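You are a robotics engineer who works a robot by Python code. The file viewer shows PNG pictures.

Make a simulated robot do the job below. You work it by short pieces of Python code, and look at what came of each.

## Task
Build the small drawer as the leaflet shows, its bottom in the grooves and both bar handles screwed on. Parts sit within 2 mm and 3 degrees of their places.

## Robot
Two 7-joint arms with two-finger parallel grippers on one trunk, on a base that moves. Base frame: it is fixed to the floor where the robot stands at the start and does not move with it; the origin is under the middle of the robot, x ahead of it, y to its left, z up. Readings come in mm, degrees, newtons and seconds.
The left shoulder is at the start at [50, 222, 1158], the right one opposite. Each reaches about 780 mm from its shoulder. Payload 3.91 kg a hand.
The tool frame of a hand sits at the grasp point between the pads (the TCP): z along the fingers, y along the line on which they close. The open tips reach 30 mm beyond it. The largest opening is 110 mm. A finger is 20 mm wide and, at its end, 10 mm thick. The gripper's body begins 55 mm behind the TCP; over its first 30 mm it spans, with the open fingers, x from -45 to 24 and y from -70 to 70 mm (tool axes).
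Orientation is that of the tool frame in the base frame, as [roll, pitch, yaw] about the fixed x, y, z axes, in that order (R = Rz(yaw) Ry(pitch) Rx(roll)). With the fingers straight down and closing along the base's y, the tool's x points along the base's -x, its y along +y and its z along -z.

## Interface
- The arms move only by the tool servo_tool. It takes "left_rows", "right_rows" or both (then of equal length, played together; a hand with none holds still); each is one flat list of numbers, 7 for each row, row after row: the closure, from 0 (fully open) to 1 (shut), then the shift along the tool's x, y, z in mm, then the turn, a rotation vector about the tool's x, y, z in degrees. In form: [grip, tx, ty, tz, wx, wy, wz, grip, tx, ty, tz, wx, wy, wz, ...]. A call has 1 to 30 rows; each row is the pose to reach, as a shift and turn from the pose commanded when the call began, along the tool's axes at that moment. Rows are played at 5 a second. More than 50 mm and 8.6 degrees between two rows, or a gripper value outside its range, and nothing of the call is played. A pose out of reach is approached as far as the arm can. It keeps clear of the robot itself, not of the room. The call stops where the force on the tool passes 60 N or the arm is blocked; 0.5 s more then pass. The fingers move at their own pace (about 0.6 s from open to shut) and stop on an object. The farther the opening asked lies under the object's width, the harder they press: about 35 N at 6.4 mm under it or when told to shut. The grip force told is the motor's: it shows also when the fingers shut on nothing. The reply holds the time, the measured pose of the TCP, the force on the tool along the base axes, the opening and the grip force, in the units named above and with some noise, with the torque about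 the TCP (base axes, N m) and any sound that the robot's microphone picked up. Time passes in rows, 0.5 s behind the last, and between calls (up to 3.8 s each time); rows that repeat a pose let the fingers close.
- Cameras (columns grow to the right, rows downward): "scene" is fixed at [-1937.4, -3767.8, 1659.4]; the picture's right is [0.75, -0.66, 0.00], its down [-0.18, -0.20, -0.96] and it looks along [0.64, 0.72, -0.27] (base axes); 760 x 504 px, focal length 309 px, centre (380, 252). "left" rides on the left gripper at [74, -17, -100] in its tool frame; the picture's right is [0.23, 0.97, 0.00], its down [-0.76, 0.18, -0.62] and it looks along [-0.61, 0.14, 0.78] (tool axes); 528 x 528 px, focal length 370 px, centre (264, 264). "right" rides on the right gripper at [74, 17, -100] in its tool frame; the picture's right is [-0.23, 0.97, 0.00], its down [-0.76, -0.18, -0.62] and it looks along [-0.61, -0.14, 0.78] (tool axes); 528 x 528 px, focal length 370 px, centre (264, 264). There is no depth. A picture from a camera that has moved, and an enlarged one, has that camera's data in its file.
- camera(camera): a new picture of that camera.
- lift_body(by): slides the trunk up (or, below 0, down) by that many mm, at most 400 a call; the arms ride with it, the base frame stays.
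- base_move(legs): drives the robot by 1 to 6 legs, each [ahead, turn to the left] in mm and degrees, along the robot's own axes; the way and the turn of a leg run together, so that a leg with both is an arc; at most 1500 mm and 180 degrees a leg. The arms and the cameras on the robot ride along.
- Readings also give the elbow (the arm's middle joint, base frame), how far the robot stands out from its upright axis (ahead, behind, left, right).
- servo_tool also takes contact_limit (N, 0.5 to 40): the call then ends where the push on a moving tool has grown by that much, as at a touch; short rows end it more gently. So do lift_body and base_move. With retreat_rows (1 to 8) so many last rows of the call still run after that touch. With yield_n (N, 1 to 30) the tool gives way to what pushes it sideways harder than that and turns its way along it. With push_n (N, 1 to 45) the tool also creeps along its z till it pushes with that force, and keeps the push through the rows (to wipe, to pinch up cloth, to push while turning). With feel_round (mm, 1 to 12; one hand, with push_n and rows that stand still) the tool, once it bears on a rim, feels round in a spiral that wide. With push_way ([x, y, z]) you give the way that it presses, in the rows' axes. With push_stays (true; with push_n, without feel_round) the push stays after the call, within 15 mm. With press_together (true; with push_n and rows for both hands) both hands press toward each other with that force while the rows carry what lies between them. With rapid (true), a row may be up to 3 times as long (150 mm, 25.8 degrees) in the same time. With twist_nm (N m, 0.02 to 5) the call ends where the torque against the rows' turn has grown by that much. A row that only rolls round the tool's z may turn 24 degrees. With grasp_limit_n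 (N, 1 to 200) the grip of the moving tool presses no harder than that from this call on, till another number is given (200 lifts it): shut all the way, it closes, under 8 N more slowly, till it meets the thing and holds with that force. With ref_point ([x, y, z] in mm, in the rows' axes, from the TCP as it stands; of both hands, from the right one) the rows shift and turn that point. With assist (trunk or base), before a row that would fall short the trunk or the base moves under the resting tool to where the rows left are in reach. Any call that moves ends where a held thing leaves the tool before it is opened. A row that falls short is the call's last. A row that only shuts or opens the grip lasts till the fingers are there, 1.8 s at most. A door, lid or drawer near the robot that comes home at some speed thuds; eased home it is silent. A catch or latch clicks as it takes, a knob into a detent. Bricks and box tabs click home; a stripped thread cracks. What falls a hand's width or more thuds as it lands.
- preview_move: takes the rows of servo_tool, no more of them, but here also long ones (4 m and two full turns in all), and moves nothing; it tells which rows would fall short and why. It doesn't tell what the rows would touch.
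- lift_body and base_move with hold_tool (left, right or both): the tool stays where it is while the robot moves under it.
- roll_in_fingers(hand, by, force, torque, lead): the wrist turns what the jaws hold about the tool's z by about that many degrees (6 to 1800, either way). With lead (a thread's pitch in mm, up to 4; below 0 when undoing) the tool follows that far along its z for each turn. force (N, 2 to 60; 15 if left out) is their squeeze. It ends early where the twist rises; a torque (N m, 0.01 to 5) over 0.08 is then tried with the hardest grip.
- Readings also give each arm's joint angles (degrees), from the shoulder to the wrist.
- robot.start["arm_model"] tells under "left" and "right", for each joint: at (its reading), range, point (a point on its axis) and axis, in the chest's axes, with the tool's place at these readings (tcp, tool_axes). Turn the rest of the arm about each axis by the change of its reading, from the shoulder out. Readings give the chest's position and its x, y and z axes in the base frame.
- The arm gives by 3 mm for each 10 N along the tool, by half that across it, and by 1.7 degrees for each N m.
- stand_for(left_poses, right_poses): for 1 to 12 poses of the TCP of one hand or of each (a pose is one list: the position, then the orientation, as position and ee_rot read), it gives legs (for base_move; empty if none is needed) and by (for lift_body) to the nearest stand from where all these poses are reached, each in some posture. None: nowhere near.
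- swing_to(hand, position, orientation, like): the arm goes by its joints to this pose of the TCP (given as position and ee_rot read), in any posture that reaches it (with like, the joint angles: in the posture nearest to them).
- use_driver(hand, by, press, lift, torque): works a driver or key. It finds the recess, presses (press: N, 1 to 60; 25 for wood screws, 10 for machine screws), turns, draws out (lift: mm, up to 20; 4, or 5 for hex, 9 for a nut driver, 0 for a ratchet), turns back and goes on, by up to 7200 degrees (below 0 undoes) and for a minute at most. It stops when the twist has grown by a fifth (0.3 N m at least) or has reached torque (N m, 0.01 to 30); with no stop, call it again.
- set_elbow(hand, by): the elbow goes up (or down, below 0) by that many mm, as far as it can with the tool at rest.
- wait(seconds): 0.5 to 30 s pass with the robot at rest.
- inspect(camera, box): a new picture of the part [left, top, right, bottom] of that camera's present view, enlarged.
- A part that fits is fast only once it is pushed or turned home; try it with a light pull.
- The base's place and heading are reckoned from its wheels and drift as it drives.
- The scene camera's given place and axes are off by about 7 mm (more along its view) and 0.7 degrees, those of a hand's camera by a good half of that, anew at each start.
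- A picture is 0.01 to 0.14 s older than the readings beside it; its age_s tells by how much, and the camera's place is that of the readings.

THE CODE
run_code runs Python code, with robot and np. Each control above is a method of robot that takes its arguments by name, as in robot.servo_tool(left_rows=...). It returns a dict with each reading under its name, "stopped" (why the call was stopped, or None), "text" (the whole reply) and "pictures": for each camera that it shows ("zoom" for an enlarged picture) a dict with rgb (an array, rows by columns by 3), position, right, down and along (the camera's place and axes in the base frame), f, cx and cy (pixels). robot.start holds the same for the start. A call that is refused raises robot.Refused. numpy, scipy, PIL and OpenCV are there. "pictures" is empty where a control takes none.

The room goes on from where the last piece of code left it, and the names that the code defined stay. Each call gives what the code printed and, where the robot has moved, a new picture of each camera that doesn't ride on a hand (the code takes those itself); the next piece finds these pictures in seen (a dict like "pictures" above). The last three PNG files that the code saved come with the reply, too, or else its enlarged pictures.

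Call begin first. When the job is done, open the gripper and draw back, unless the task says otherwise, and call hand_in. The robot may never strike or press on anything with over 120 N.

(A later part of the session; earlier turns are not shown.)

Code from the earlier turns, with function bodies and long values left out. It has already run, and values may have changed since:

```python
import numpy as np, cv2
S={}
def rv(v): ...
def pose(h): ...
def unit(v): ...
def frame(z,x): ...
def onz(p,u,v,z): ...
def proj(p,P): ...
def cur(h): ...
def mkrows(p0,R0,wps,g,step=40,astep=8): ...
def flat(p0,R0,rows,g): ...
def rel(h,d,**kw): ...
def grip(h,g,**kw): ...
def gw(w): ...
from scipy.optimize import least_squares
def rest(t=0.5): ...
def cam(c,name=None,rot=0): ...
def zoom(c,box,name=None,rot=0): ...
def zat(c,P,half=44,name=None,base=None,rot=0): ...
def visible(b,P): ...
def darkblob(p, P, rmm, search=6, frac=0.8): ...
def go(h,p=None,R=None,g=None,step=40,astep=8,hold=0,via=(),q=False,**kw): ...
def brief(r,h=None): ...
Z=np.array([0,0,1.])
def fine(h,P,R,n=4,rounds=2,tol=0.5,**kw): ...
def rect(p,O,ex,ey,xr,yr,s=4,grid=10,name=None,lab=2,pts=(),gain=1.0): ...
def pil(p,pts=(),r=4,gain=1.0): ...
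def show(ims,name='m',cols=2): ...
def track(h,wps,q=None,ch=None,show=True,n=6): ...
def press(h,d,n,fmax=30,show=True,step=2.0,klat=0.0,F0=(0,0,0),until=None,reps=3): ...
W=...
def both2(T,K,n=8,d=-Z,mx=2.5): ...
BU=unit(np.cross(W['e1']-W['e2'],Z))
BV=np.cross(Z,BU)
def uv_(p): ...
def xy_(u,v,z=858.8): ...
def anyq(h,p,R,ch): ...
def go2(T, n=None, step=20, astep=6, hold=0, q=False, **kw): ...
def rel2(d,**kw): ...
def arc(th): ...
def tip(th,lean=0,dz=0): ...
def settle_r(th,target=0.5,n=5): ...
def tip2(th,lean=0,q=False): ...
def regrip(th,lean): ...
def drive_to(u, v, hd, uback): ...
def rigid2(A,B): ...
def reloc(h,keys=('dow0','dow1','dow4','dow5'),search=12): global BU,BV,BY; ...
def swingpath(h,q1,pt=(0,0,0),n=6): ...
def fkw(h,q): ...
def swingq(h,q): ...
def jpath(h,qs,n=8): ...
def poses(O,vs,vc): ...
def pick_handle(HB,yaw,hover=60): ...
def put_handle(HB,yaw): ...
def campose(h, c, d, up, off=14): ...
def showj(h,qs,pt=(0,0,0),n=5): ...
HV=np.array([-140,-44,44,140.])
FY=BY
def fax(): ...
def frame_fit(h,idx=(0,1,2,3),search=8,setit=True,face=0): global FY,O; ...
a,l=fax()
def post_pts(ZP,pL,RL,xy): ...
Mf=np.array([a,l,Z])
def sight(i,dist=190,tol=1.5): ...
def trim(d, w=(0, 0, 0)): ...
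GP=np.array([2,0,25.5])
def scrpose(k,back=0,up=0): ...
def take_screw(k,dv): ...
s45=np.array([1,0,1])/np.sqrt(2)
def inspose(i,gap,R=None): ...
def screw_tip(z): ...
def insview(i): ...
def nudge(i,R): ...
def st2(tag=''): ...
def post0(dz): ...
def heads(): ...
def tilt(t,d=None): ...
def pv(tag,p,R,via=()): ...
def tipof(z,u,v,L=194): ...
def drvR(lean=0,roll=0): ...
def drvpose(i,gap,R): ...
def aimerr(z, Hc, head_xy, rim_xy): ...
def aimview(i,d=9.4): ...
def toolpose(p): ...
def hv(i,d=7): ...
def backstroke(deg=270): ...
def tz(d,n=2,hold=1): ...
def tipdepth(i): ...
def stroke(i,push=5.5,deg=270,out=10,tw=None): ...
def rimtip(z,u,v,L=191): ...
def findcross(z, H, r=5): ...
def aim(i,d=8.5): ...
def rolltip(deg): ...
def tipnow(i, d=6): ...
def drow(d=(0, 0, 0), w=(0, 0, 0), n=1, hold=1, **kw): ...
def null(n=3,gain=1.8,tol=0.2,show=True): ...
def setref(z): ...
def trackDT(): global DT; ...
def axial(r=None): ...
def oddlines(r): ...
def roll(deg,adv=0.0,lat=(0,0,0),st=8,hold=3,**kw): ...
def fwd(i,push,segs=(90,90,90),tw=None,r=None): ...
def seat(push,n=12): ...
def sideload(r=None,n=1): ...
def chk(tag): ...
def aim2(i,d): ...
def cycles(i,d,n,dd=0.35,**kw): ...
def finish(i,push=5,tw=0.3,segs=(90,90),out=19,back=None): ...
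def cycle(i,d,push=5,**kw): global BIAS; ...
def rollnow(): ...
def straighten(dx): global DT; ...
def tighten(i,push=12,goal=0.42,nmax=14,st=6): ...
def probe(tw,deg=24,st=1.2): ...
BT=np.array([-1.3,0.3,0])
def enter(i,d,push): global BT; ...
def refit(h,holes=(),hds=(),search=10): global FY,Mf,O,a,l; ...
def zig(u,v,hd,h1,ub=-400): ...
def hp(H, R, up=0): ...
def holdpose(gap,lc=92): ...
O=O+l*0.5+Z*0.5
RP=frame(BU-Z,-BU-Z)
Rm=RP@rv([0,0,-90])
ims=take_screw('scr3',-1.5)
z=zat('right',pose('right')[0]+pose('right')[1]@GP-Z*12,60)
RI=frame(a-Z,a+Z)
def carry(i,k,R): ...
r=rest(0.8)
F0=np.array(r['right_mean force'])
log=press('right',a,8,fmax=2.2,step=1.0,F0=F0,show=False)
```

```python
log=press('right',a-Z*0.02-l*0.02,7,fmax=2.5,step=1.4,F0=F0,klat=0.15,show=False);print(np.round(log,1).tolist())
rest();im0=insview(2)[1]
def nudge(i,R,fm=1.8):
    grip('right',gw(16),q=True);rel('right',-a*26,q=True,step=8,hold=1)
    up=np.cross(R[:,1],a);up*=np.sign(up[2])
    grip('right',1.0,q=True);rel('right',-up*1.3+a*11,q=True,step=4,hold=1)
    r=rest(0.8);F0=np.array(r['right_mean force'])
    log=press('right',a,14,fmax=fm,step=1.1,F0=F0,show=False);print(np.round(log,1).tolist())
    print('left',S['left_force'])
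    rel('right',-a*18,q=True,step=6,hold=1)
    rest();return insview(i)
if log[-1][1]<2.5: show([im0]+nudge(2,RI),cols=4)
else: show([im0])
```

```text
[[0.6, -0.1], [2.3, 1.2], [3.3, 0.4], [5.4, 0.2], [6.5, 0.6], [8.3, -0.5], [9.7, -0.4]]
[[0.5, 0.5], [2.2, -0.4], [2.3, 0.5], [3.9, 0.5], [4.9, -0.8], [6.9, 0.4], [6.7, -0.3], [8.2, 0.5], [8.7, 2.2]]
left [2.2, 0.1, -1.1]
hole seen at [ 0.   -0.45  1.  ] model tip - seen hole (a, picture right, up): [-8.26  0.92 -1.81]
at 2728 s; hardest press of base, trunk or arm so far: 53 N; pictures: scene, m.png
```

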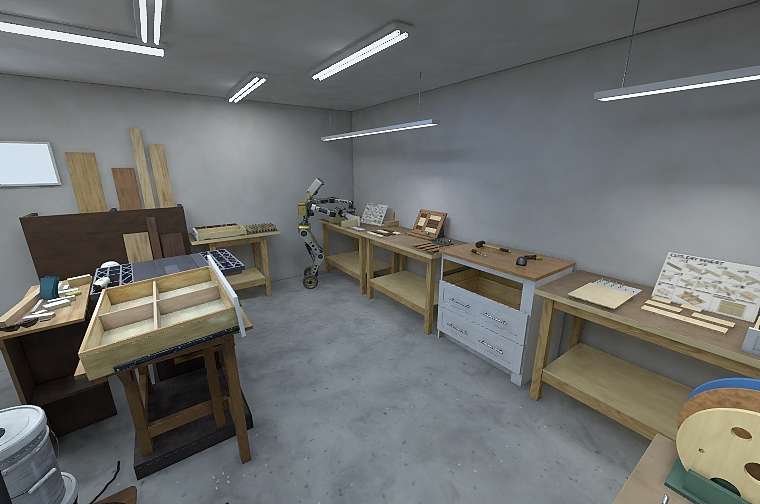

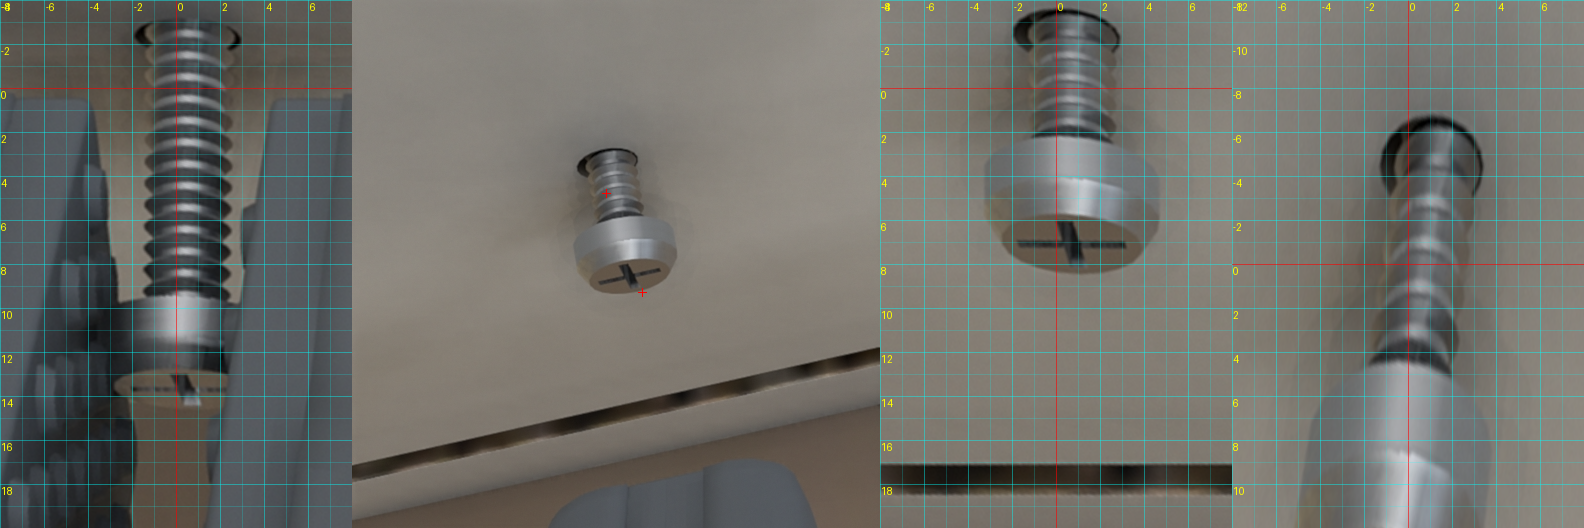

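```python
O=O+a*1.2
wps=[(inspose(2,70)+40*Z,RI),(xy_(90,-400,1050),Rm),(scrpose('scr2',20,70),RP)]
go('right',*wps[-1],via=wps[:-1],g=gw(22),q=True)
fine('right',scrpose('scr2',30),RP,n=3)
rest();Hc=W['scr2'];b=cam('right');z=zat('right',Hc,60,base=b)
pt,Rt=toolpose(z);print('line v offset', BV@(pt+Rt@GP-Hc))
show([pil(b,[Hc]),rect(z,Hc,-BV,-BU,(-8,8),(-8,8),22,1,lab=2)],cols=3)
```

```text
fine right last err [-0.69  0.54  0.07] 0.21 deg
line v offset 0.8675330705364482
at 2743 s; hardest press of base, trunk or arm so far: 53 N; pictures: scene, m.png
```

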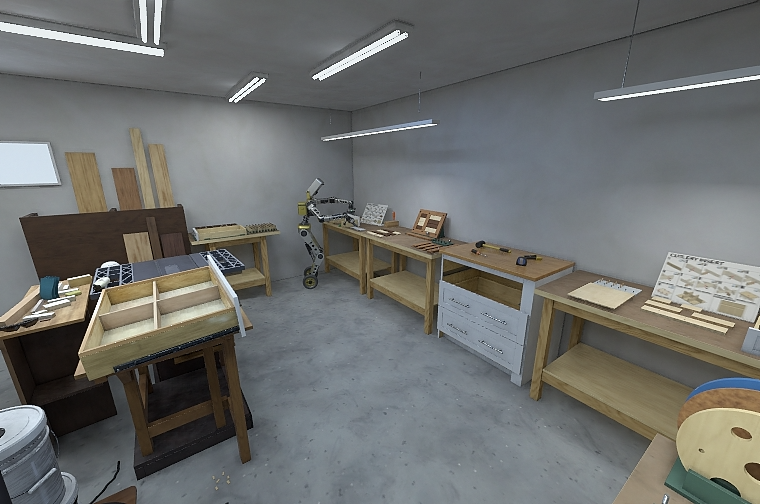

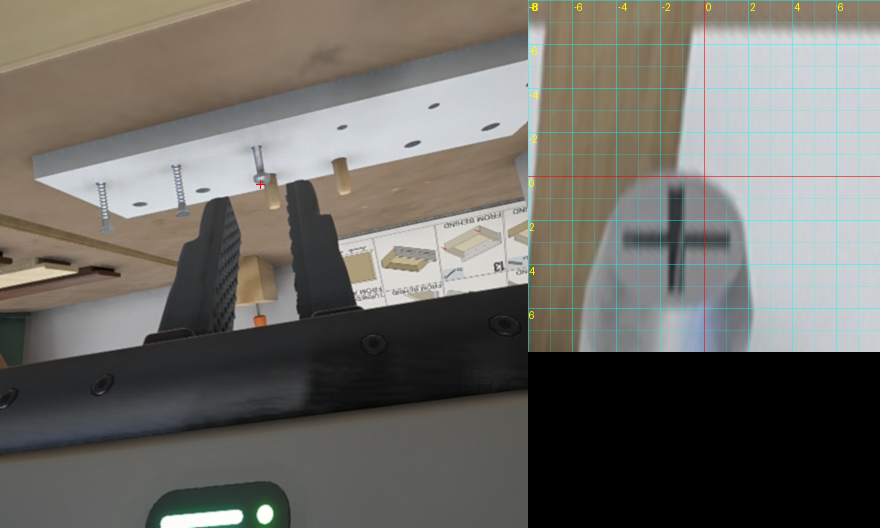

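```python
ims=take_screw('scr2',0.4)
z=zat('right',pose('right')[0]+pose('right')[1]@GP-Z*12,60)
show([ims[1],screw_tip(z)],cols=3)
```

```text
R [401.4, -638.1, 904.9] [180.0, 45.1, 174.3] F [0.1, -0.4, 0.5] T [0.01, 0.03, 0.0] w 21.8 g 0.0
R [401.6, -638.2, 904.7] [180.0, 45.1, 174.3] F [1.0, 0.3, -0.3] T [0.0, 0.02, -0.02] w 6.5 g 35.4
R [403.4, -638.9, 919.6] [180.0, 45.1, 174.3] F [-0.5, -0.1, 0.5] T [-0.03, 0.01, -0.03] w 6.5 g 35.2
R [402.6, -639.0, 944.6] [180.0, 45.1, 174.3] F [-0.1, 0.3, -0.5] T [-0.02, 0.03, 0.0] w 6.5 g 35.0
at 2750 s; hardest press of base, trunk or arm so far: 53 N; pictures: scene, m.png
```

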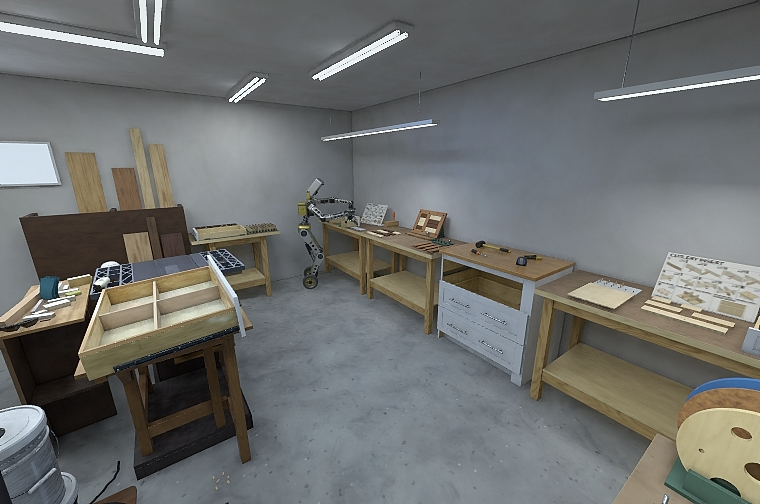

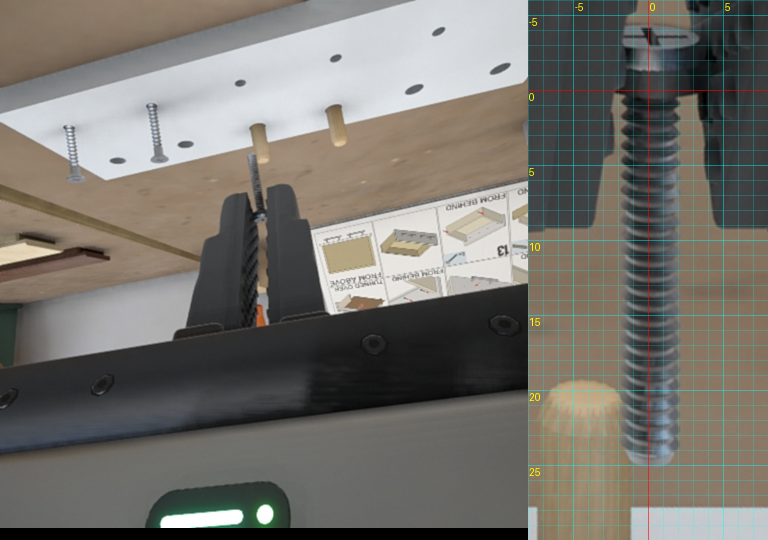

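```python
TIP=GP+s45*24.7+np.array([0,0.0,0]);R3_=rv(18*a)@RI
carry(3,'scr2',R3_)
```

```text
[ 389. -638.  989.] m49 [ 48.  56. -26.  74.  79. -66. -26.] [  23. -471. 1048.]
    [ 466. -413. 1050.] m35 [ 61.  48. -45. 109.  59. -75. -67.] [  81. -470. 1061.]
    [ 500. -114.  991.] m24 [  69.   16.  -77.  116.   36.  -76. -100.] [ 227. -386. 1053.]
    [ 539. -119.  956.] m37 [  67.   14.  -79.  105.   34.  -68. -104.] [ 232. -374. 1041.]
    [ 584. -125.  941.] m33 [  68.   10.  -80.   93.   35.  -61. -109.] [ 246. -356. 1042.]
fine right last err [1.48 1.1  0.04] 0.17 deg
hole seen at [ 0.   -0.39 -1.42] model tip - seen hole (a, picture right, up): [-4.08  0.82  2.5 ]
[-0.6, 0.9, 0.5] [0.7, -0.3, -1.8]
at 2768 s; hardest press of base, trunk or arm so far: 53 N; pictures: scene, m.png
```

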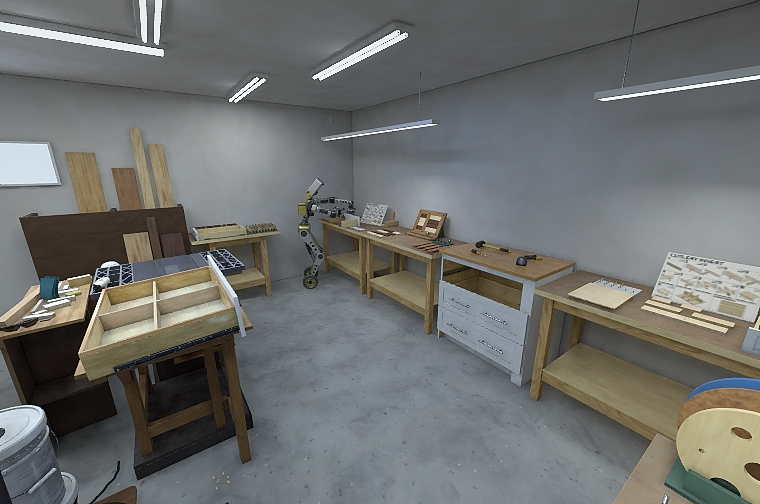

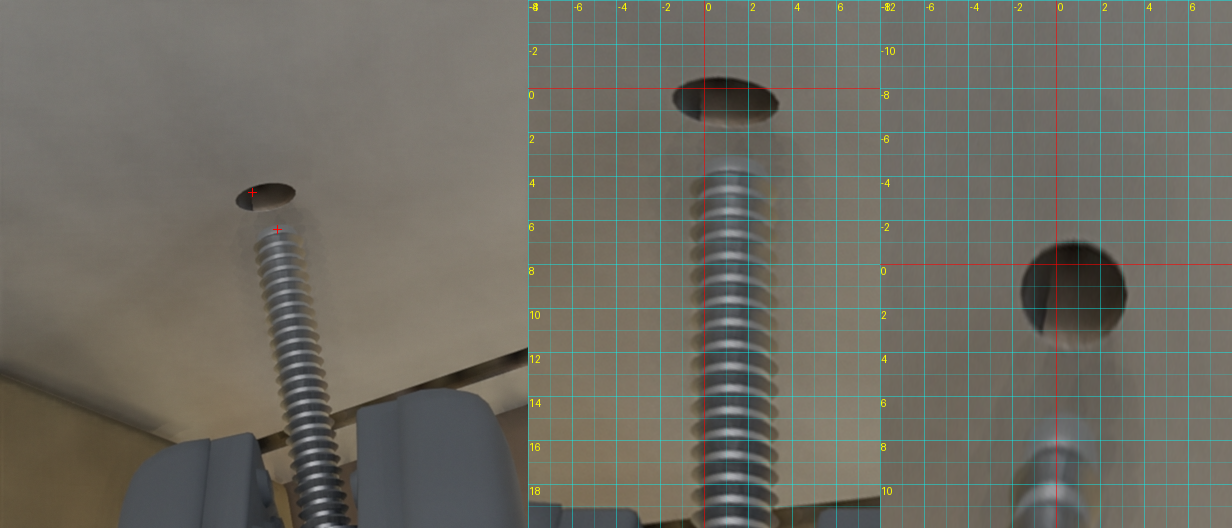

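```python
r=rest(0.8);F0=np.array(r['right_mean force'])
rel('right',-R3_[:,1]*0.2,q=True)
log=press('right',a,7,fmax=2.0,step=1.0,F0=F0,show=False);print(np.round(log,1).tolist())
rest();show(insview(3),cols=3);print(S['right_force'],S['left_force'])
```

```text
[[3.5, -0.3], [2.5, -0.2], [4.9, 0.2], [4.8, -0.7], [4.3, 2.3]]
hole seen at [-0.    0.92 -1.98] model tip - seen hole (a, picture right, up): [-0.61  1.19  3.29]
[-1.6, -0.3, 0.6] [1.5, -0.2, -1.2]
at 2773 s; hardest press of base, trunk or arm so far: 53 N; pictures: scene, m.png
```

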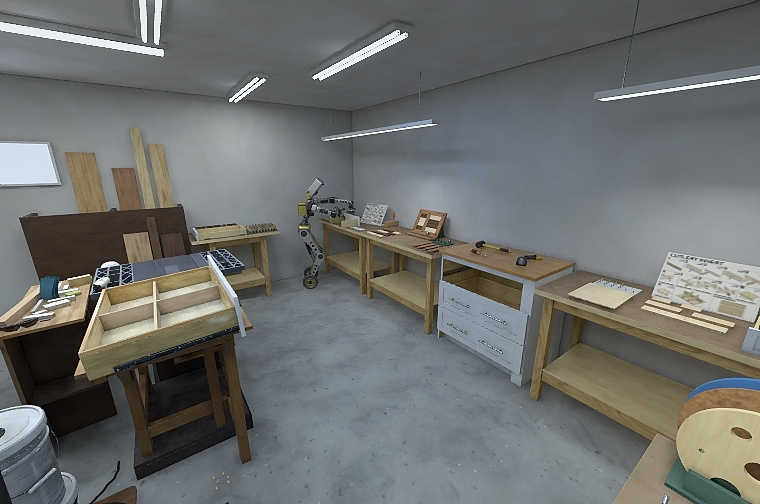

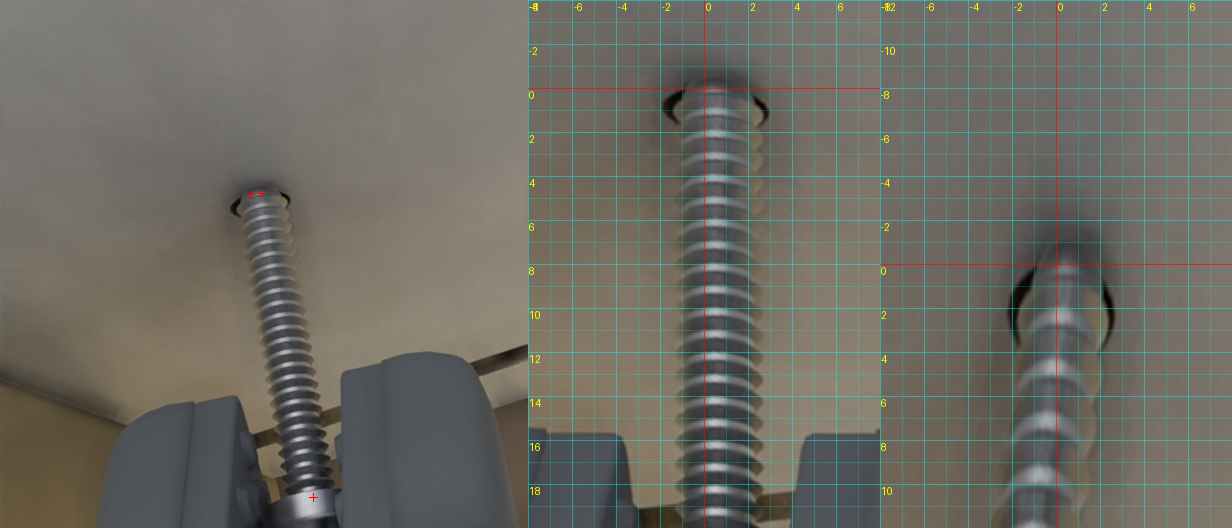

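```python
up=np.cross(R3_[:,1],a);up*=np.sign(up[2])
rel('right',-a*2.0,q=True,hold=1);rel('right',-up*1.15,q=True,hold=2)
log=press('right',a,6,fmax=2.0,step=1.0,F0=F0,show=False);print(np.round(log,1).tolist())
rest();show(insview(3),cols=3);print(S['right_force'],S['left_force'])
```

```text
[[-0.0, 0.5], [-0.5, 0.3], [1.0, 0.4], [1.8, 0.7], [3.7, -0.9], [5.0, -1.2]]
hole seen at [-0.    3.11 -6.76] model tip - seen hole (a, picture right, up): [3.84 1.63 5.58]
[-1.2, 0.0, 0.1] [0.2, 0.7, -1.5]
at 2779 s; hardest press of base, trunk or arm so far: 53 N; pictures: scene, m.png
```

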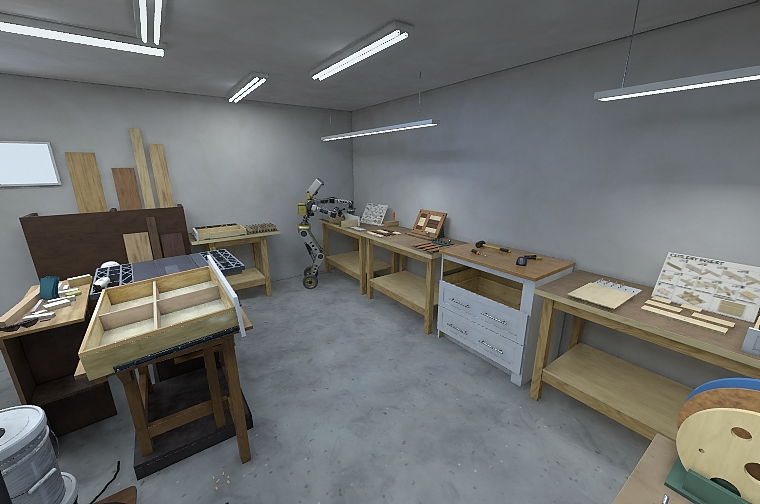

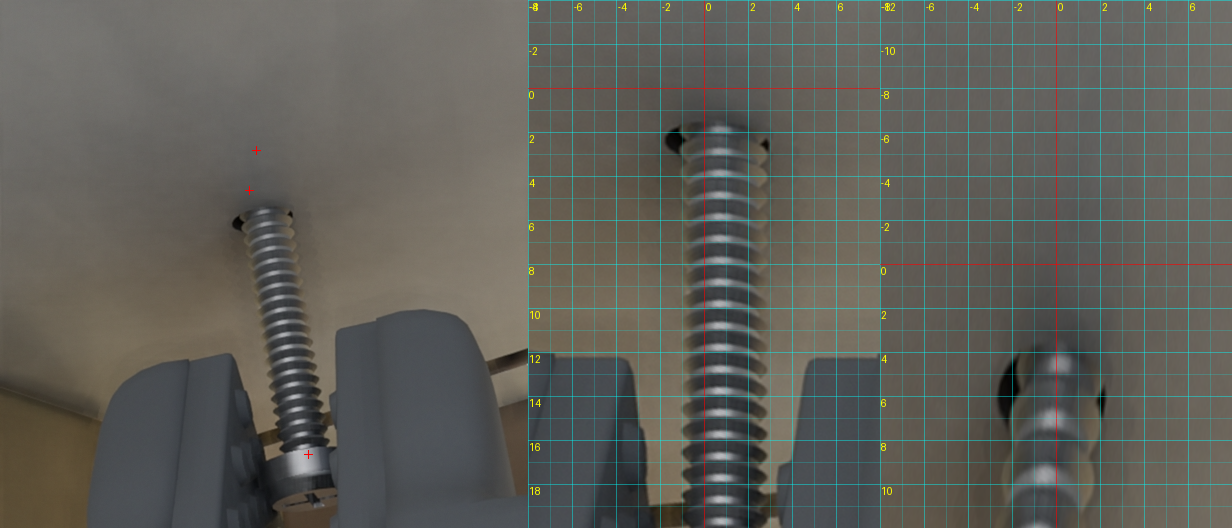

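```python
rel('right',-up*0.25-R3_[:,1]*0.15,q=True)
log=press('right',a,6,fmax=2.5,step=1.35,F0=F0,klat=0.15,show=False);print(np.round(log,1).tolist())
rest();im0=insview(3)[1]
if log[-1][1]<2.5: show([im0]+nudge(3,R3_),cols=4)
else: show([im0])
```

```text
[[0.0, -0.9], [3.1, -0.0], [4.1, -0.0], [5.4, -0.2], [8.2, 0.2], [7.8, -0.2]]
hole seen at [ 0.   -0.33 -3.23] model tip - seen hole (a, picture right, up): [11.87  1.51  2.5 ]
[[2.5, 0.3], [3.2, 0.4], [3.2, 0.7], [4.1, -0.5], [6.1, 0.2], [7.2, 0.2], [9.3, 0.4], [9.7, 3.1]]
left [2.2, -0.6, -1.4]
hole seen at [ 0.    2.52 -5.24] model tip - seen hole (a, picture right, up): [-10.92   0.74   4.55]
at 2796 s; hardest press of base, trunk or arm so far: 53 N; pictures: scene, m.png
```

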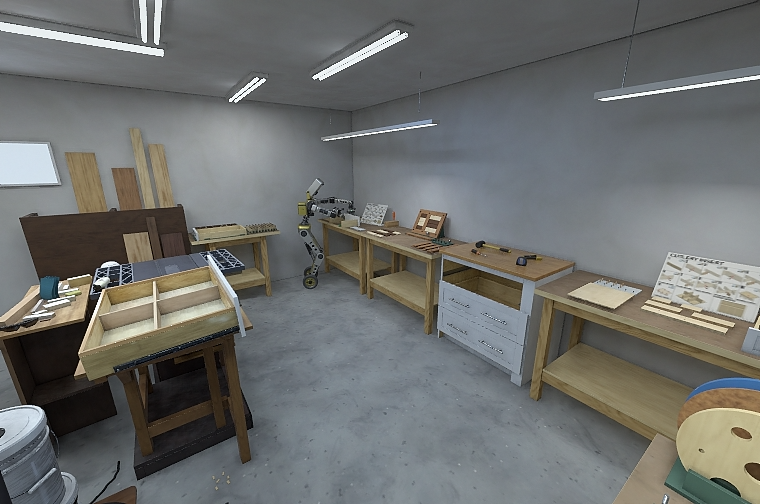

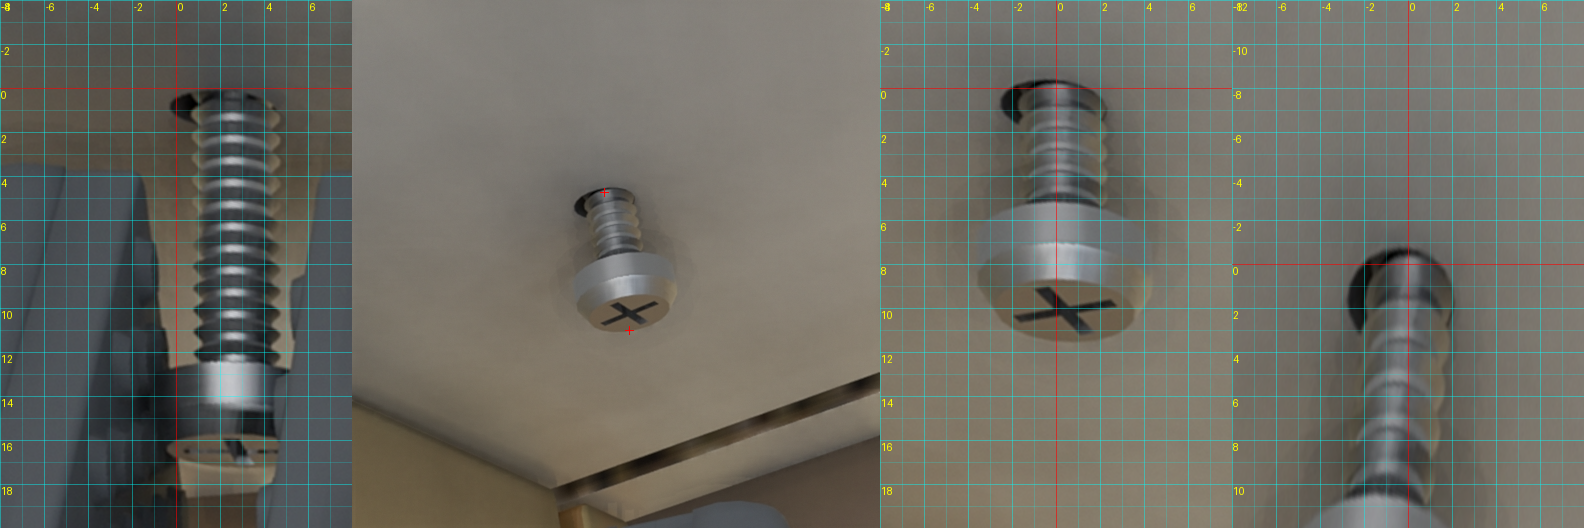

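```python
RPK=tilt(3,BU)@rv([0,0,-30]);Bt=W['dbutt'].copy()
wps=[(inspose(3,70,R3_)+40*Z,R3_),(xy_(40,-280,1000),tilt(35,BU)),(Bt-BU*25+Z*45,tilt(15,BU)@rv([0,0,-20])),(Bt-BU*45+Z*8,RPK),(Bt,RPK)]
print(track('right',wps))
go('right',*wps[2],via=wps[:2],g=gw(48),q=True,step=30)
rest();b2=cam('right');z2=zat('right',Bt+BU*193-Z*9,30,base=b2);zb2=zat('right',Bt,30,base=b2)
show([pil(b2,[Bt,Bt+BU*193-Z*9]),pil(z2,[Bt+BU*193-Z*9]),pil(zb2,[Bt])],cols=3)
```

```text
[ 500. -114.  981.] m28 [ 70.  17. -79. 116.  35. -74. -99.] [ 226. -388. 1053.]
    [ 428. -289. 1000.] m10 [  72.   53.  -80.  134.   31.  -65. -115.] [  71. -480. 1093.]
    [ 315. -323.  920.] m2 [ 40.  78. -90. 140. -46. -44. -95.] [ -76. -466. 1088.]
    [ 295. -321.  883.] m9 [ 30.  73. -94. 128. -80. -54. -83.] [ -73. -459. 1057.]
    [ 340. -326.  875.] m21 [ 33.  66. -91. 123. -74. -50. -85.] [ -45. -458. 1034.]
(np.True_, array([ 33.42,  66.22, -90.96, 122.66, -73.79, -50.36, -85.47]))
at 2801 s; hardest press of base, trunk or arm so far: 53 N; pictures: scene, m.png
```

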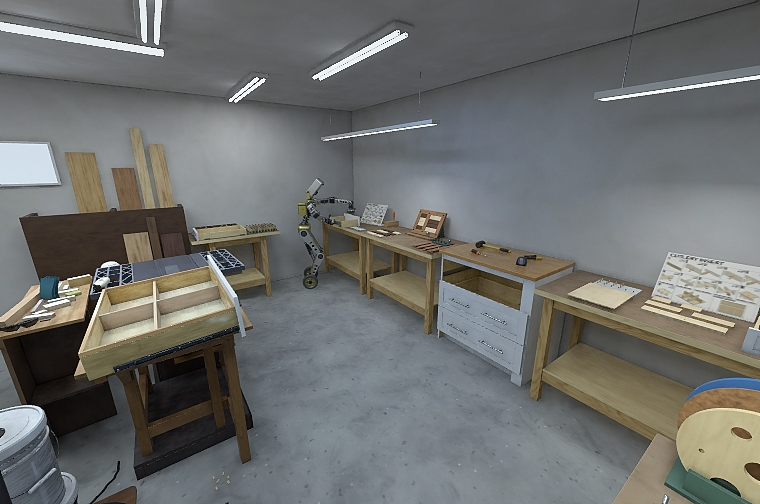

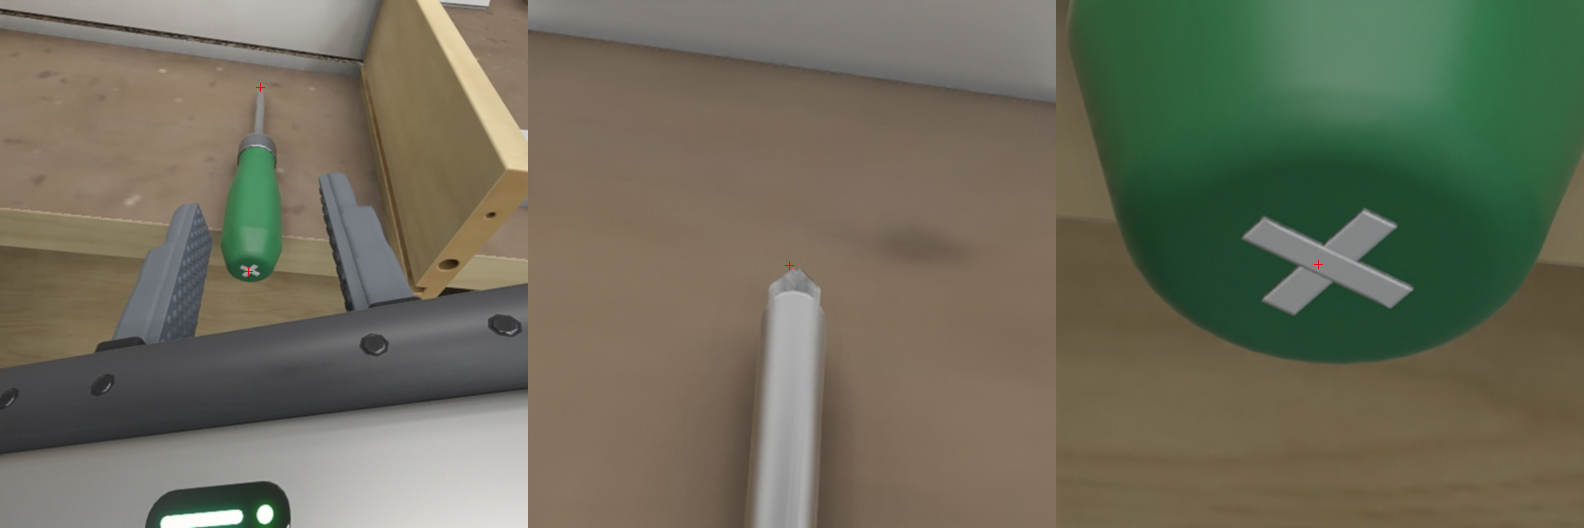

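```python
Bt=onz(zb2,1327-1056,263,876.2);Tp=onz(z2,795-528,272,866.3);print(uv_(Bt),uv_(Tp),np.linalg.norm(Tp-Bt))
dd=unit(Tp-Bt);RPK=frame(dd,Z)@rv([0,0,-30])
go('right',Bt-dd*42,RPK,q=True,step=15)
fine('right',Bt-dd*12,RPK,n=3,contact_limit=3)
r=go('right',Bt+dd*0.5,RPK,step=4,contact_limit=3,hold=1)
rest();b3=cam('right');z3=zat('right',Tp,30,base=b3);zb=zat('right',Bt+dd*5,60,base=b3)
pt,Rt=toolpose(b3)
show([b3,pil(z3,[pt+Rt[:,2]*193]),pil(zb,[pt,pt+Rt[:,2]*2])],cols=3)
```

```text
[ -44.21 -325.43] [ 147.96 -325.57] 192.42243742362382
fine right last err [ 0.67  0.72 -2.12] 0.42 deg
R [340.7, -327.3, 877.2] [96.0, -60.0, 79.5] F [0.0, -0.4, 0.5] T [-0.01, 0.01, -0.01] w 48.2 g 0.1
at 2814 s; hardest press of base, trunk or arm so far: 53 N; pictures: scene, m.png
```

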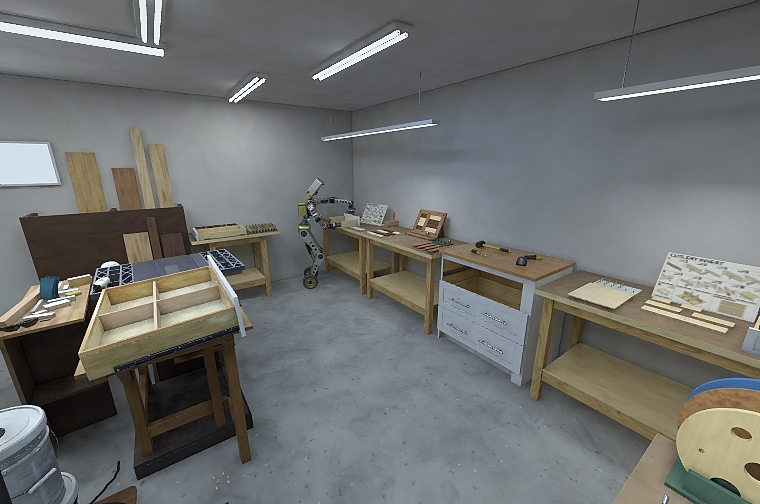

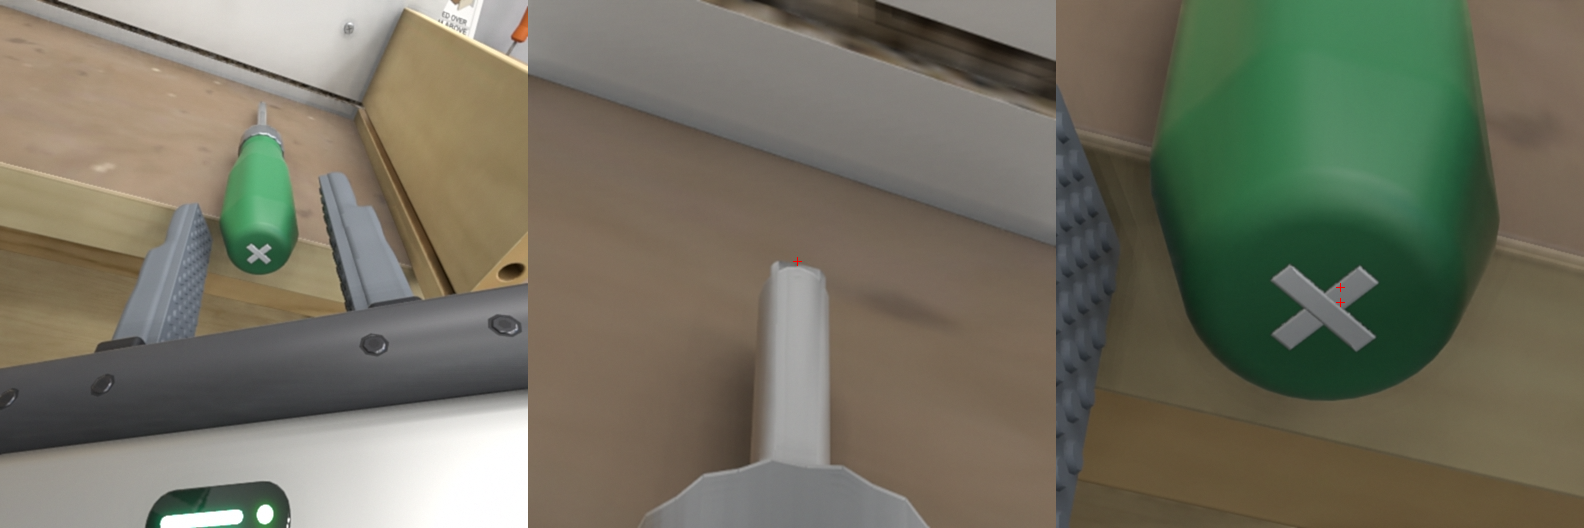

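```python
p,R=cur('right');go('right',p-R[:,1]*1.0,R,q=True,hold=1)
r=grip('right',1.0,hold=3,grasp_limit_n=200)
r=rel('right',Z*30,step=6,hold=2)
rest();zt=tipnow(0);zn3=zoom('right',[200,170,330,300]);show([zt,zn3])
```

```text
R [339.3, -325.6, 877.1] [96.2, -60.0, 79.3] F [-1.7, -0.1, 1.3] T [0.0, 0.03, 0.0] w 26.6 g 35.0
R [338.5, -325.3, 906.4] [96.3, -60.0, 79.2] F [-0.3, 0.1, -0.5] T [0.0, 0.08, 0.02] w 26.6 g 34.6
at 2817 s; hardest press of base, trunk or arm so far: 53 N; pictures: scene, m.png
```

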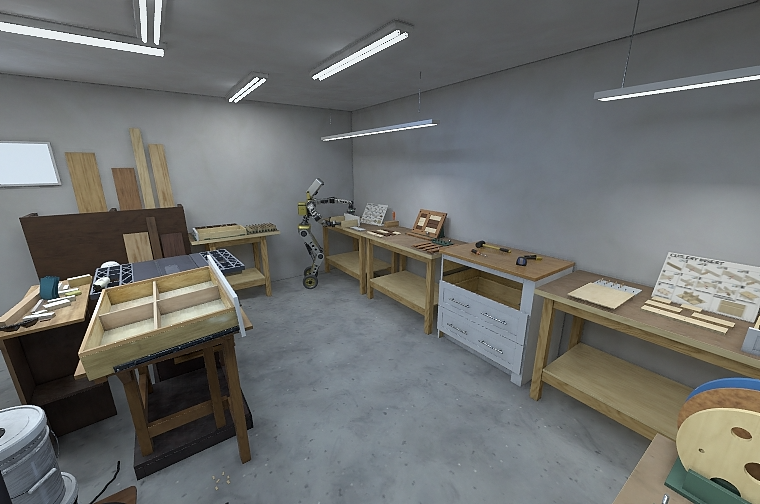

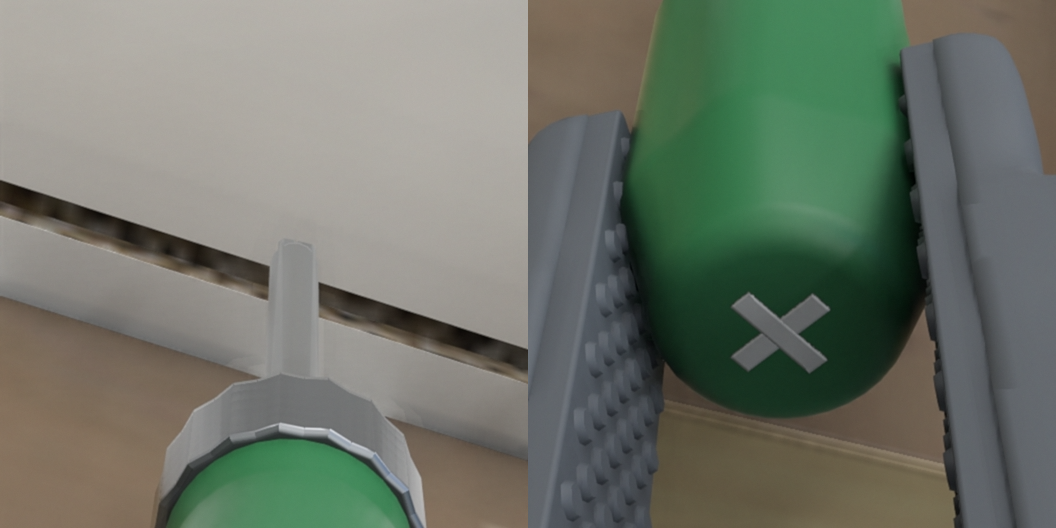

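```python
DT=rimtip(zt,295,243,192);setref(zt);print(DT)
R=drvR(0,-32)
go('right',drvpose(2,26,R)-R[:,0]*3,R,via=[(drvpose(2,50,R)-l*60,R)],q=True,step=20,hold=1)
def refit(h,holes=(),hds=(),search=10,ds={}):
    global O,FY,a,l,Mf
    rest();b=cam(h);obs=[]
    for i in holes:
        P=O+l*HV[i]
        if visible(b,P):
            z=zat(h,P,base=b);d=darkblob(z,P,2.3,search=search)
            if d: obs.append((i,0,z,d[0],d[1]))
    for i in hds:
        d=ds.get(i,3);P=O+l*HV[i]-a*d;u,v=proj(b,P)
        if 10<u<518 and 10<v<300:
            z=zat(h,P,30,base=b);q_,x_,y_,th=findcross(z,P)
            if q_>0.55: obs.append((i,-d,z,*proj(z,P-l*x_-Z*y_)))
    def res(x):
        R=rv([0,0,x[3]]);out=[]
        for i,f,z,u,v in obs:
            P=x[:3]+R[:,1]*HV[i]+R[:,0]*f;out+=list((proj(z,P)-[u,v])*((P-z['position'])@z['along'])/z['f']/(0.05 if f==0 else 0.3))
        return np.r_[out,(x[2]-925.3)/0.7,(x[3]-FY)/1.5,(x[:2]-O[:2])/10]
    s=least_squares(res,np.r_[O,FY]);sd=np.sqrt(np.diag(np.linalg.inv(s.jac.T@s.jac)))
    O=s.x[:3].copy();FY=s.x[3];a,l=fax();Mf=np.array([a,l,Z]);print('frame',[o[0] for o in obs],s.x.round(2),'sd',sd.round(2),'uv',uv_(O).round(1))
print(O,FY);refit('right',(),(0,1,2,3),ds={2:9.4,3:9.4})
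e,im,q_,th=aim2(2,9.4);show([im,cam('right')]);print(S['right_joint angles'],S['right_elbow'],S['left_force'],S['left_torque'])
```

```text
[ -0.52   1.8  192.  ]
[ 596.03 -262.52  925.59] -7.167068152589324
frame [1, 2, 3] [ 594.63 -264.92  924.51   -7.84] sd [0.72 0.22 0.21 0.43] uv [ 204.  -240.1]
cross 0.79 at 0.1 -0.3 turn 0; tip - head [-17.33  -0.05  -2.78]
[31.1, 40.8, -89.8, 129.5, -58.9, -66.0, -120.8] [38.7, -407.9, 947.2] [0.2, 0.0, -1.4] [-0.02, 0.0, 0.02]
at 2821 s; hardest press of base, trunk or arm so far: 53 N; pictures: scene, m.png
```

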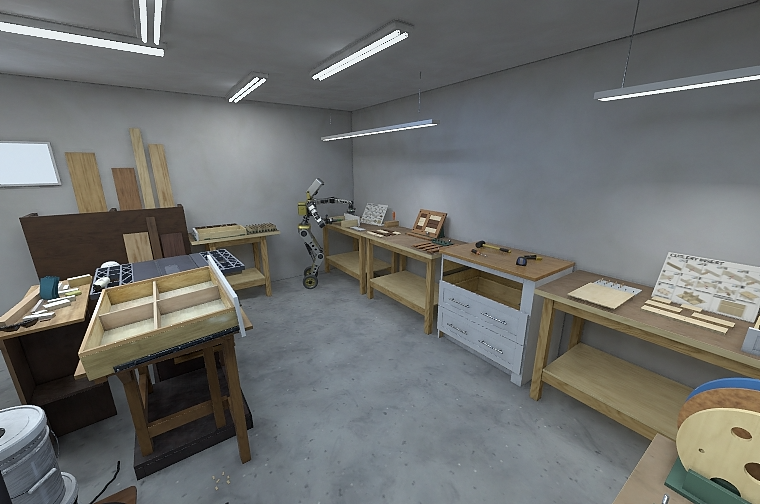

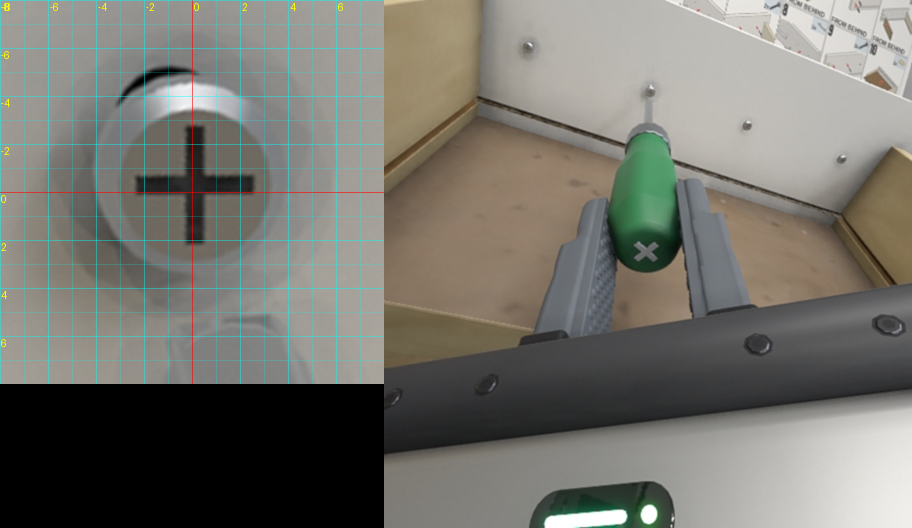

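```python
def cycle(i,d,push=5,**kw):
    r=enter(i,d,push)
    if r is None: return 'aim',hv(i,d)
    im=hv(i,d-1.5);return finish(i,push,**kw),im
def finish(i,push=5,tw=0.22,segs=(90,90),out=19,back=None):
    r=seat(push)
    r=fwd(i,push,segs,tw,r)
    if r['stopped'] or r['odd']: return 'stop'
    null(1,gain=1.0,show=False)
    r=tz(-out,4)
    if oddlines(r): print('>>',oddlines(r));return 'stop'
    backstroke(back or sum(segs));drow(-pose('right')[1][:,0]*1.5,n=1,hold=1)
FY=-7.2;a,l=fax();Mf=np.array([a,l,Z]);O[2]=925.2
rolltip(43)
s_,im=cycle(2,9.4,segs=(76,76,75),back=270);ims=[im];print(s_,S['right_joint angles'])
if not s_:
    s_,im2=cycles(2,9.0,2,dd=0.5,segs=(90,90,90));ims+=im2
print(s_,BT,DT);show(ims+[hv(2,8)],cols=4)
```

```text
cross 0.70 at -1.4 -0.6 turn 0; tip - head [-15.87  -0.72  -0.93]
   entry side [ 0.85 -0.09 -0.  ] tip a -4.1
roll   76 q7  -14 tcp a -195.1 F [-4.4 -0.8 -0.2] T [-0.01 -0.03  0.02] L [ 3.4 -1.6 -1.5] [ 0.03 -0.17  0.19] 
roll   76 q7   49 tcp a -193.0 F [-4.7  0.1  0.2] T [-0.01 -0.08 -0.04] L [ 4.4 -0.4 -1.7] [ 0.05 -0.17  0.25] 
roll   75 q7  103 tcp a -194.3 F [-4.6 -0.6 -0.1] T [ 0.01 -0.02  0.01] L [ 4.3  0.4 -1.4] [ 0.06 -0.16  0.25] 
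None [35.2, 40.1, -92.6, 129.1, -57.1, -68.1, -120.0]
0 2 cross 0.73 at -1.8 -0.9 turn 35; tip - head [-11.85   0.12  -1.5 ] | -193.9 -193.5 -192.3 | twist -0.02 0.03 -0.01 
1 1 cross 0.71 at -0.6 -0.1 turn 35; tip - head [-8.51 -0.88 -1.17] | -193.0 -192.6 -191.4 | twist 0.01 -0.01 -0. 
None [-1.14 -0.14  0.  ] [ -0.53   0.83 192.  ]
at 2918 s; hardest press of base, trunk or arm so far: 53 N; pictures: scene, m.png
```

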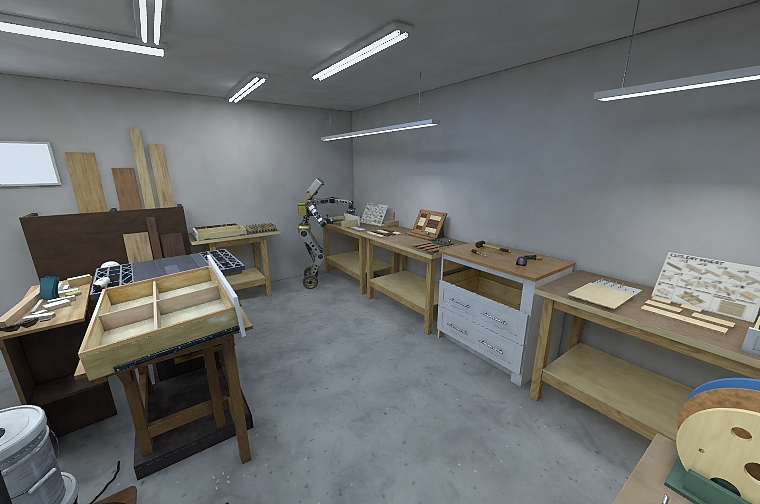

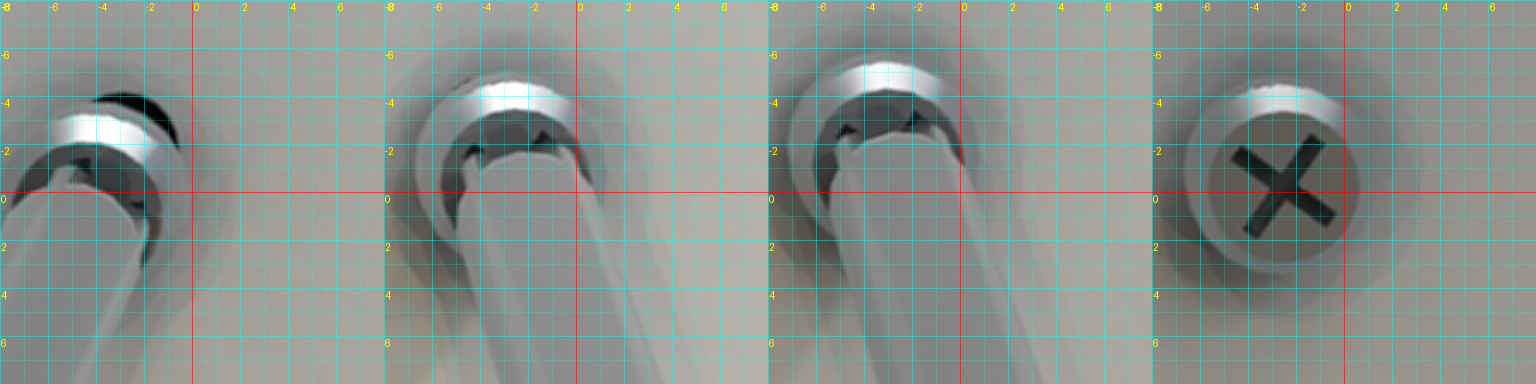

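```python
O=O+l*2.0
s_,ims=cycles(2,8.0,4,dd=0.5,segs=(90,90,90))
print(s_,BT,DT,S['left_force'],S['left_torque'])
R=drvR(-3,-32)
via=[(drvpose(2,26,drvR(0,-32)),drvR(0,-32))]+[(drvpose(3,26,drvR(-3,k)),drvR(-3,k)) for k in (-32,58,148)]+[(drvpose(3,0,drvR(-3,k)),drvR(-3,k)) for k in (148,58,-32)]
p0,R0=cur('right');r=robot.preview_move(right_rows=flat(p0,R0,mkrows(p0,R0,via,1,60,45),1.0));print(r['text'][:400])
show(ims+[hv(2,6)],cols=5)
```

```text
0 1 cross 0.74 at -0.5 -0.2 turn 35; tip - head [-10.63  -6.29 -13.57] |  | twist  ['NO AIM [-13.52  -1.31 192.  ]']
NO AIM [-13.52  -1.31 192.  ]

aim [-1.14 -0.14  0.  ] [-13.52  -1.31 192.  ] [-0.5, 0.0, -1.3] [0.03, -0.04, 0.0]
every row is in reach
at 2918 s; hardest press of base, trunk or arm so far: 53 N; pictures: scene, m.png
```

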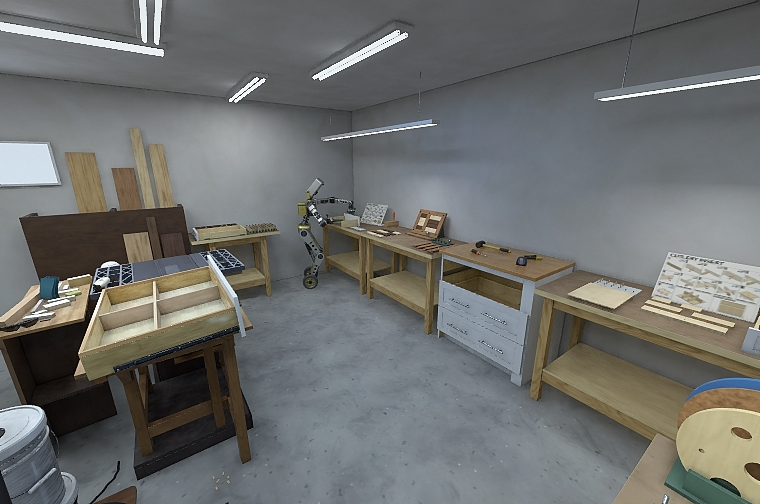

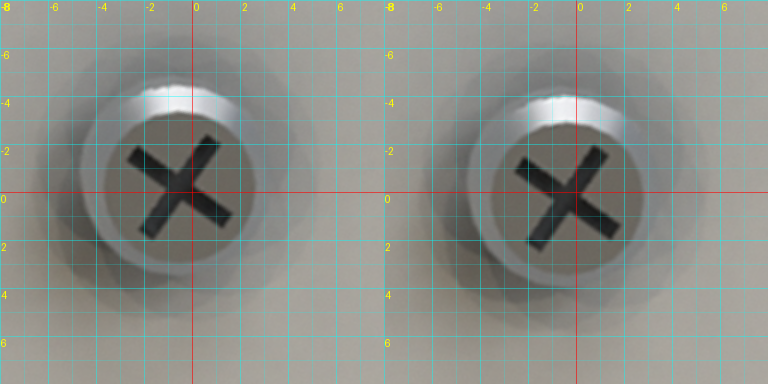

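```python
zt2=tipnow(0);zn3=zoom('right',[200,170,330,300]);show([zt2,zn3]);brief(rest(),'right')
```

```text
R [391.5, -193.9, 924.9] [90.1, -58.1, 83.0] F [0.3, 0.8, -0.7] T [0.0, 0.08, 0.02] w 26.6 g 34.6
at 2919 s; hardest press of base, trunk or arm so far: 53 N; pictures: scene, m.png
```

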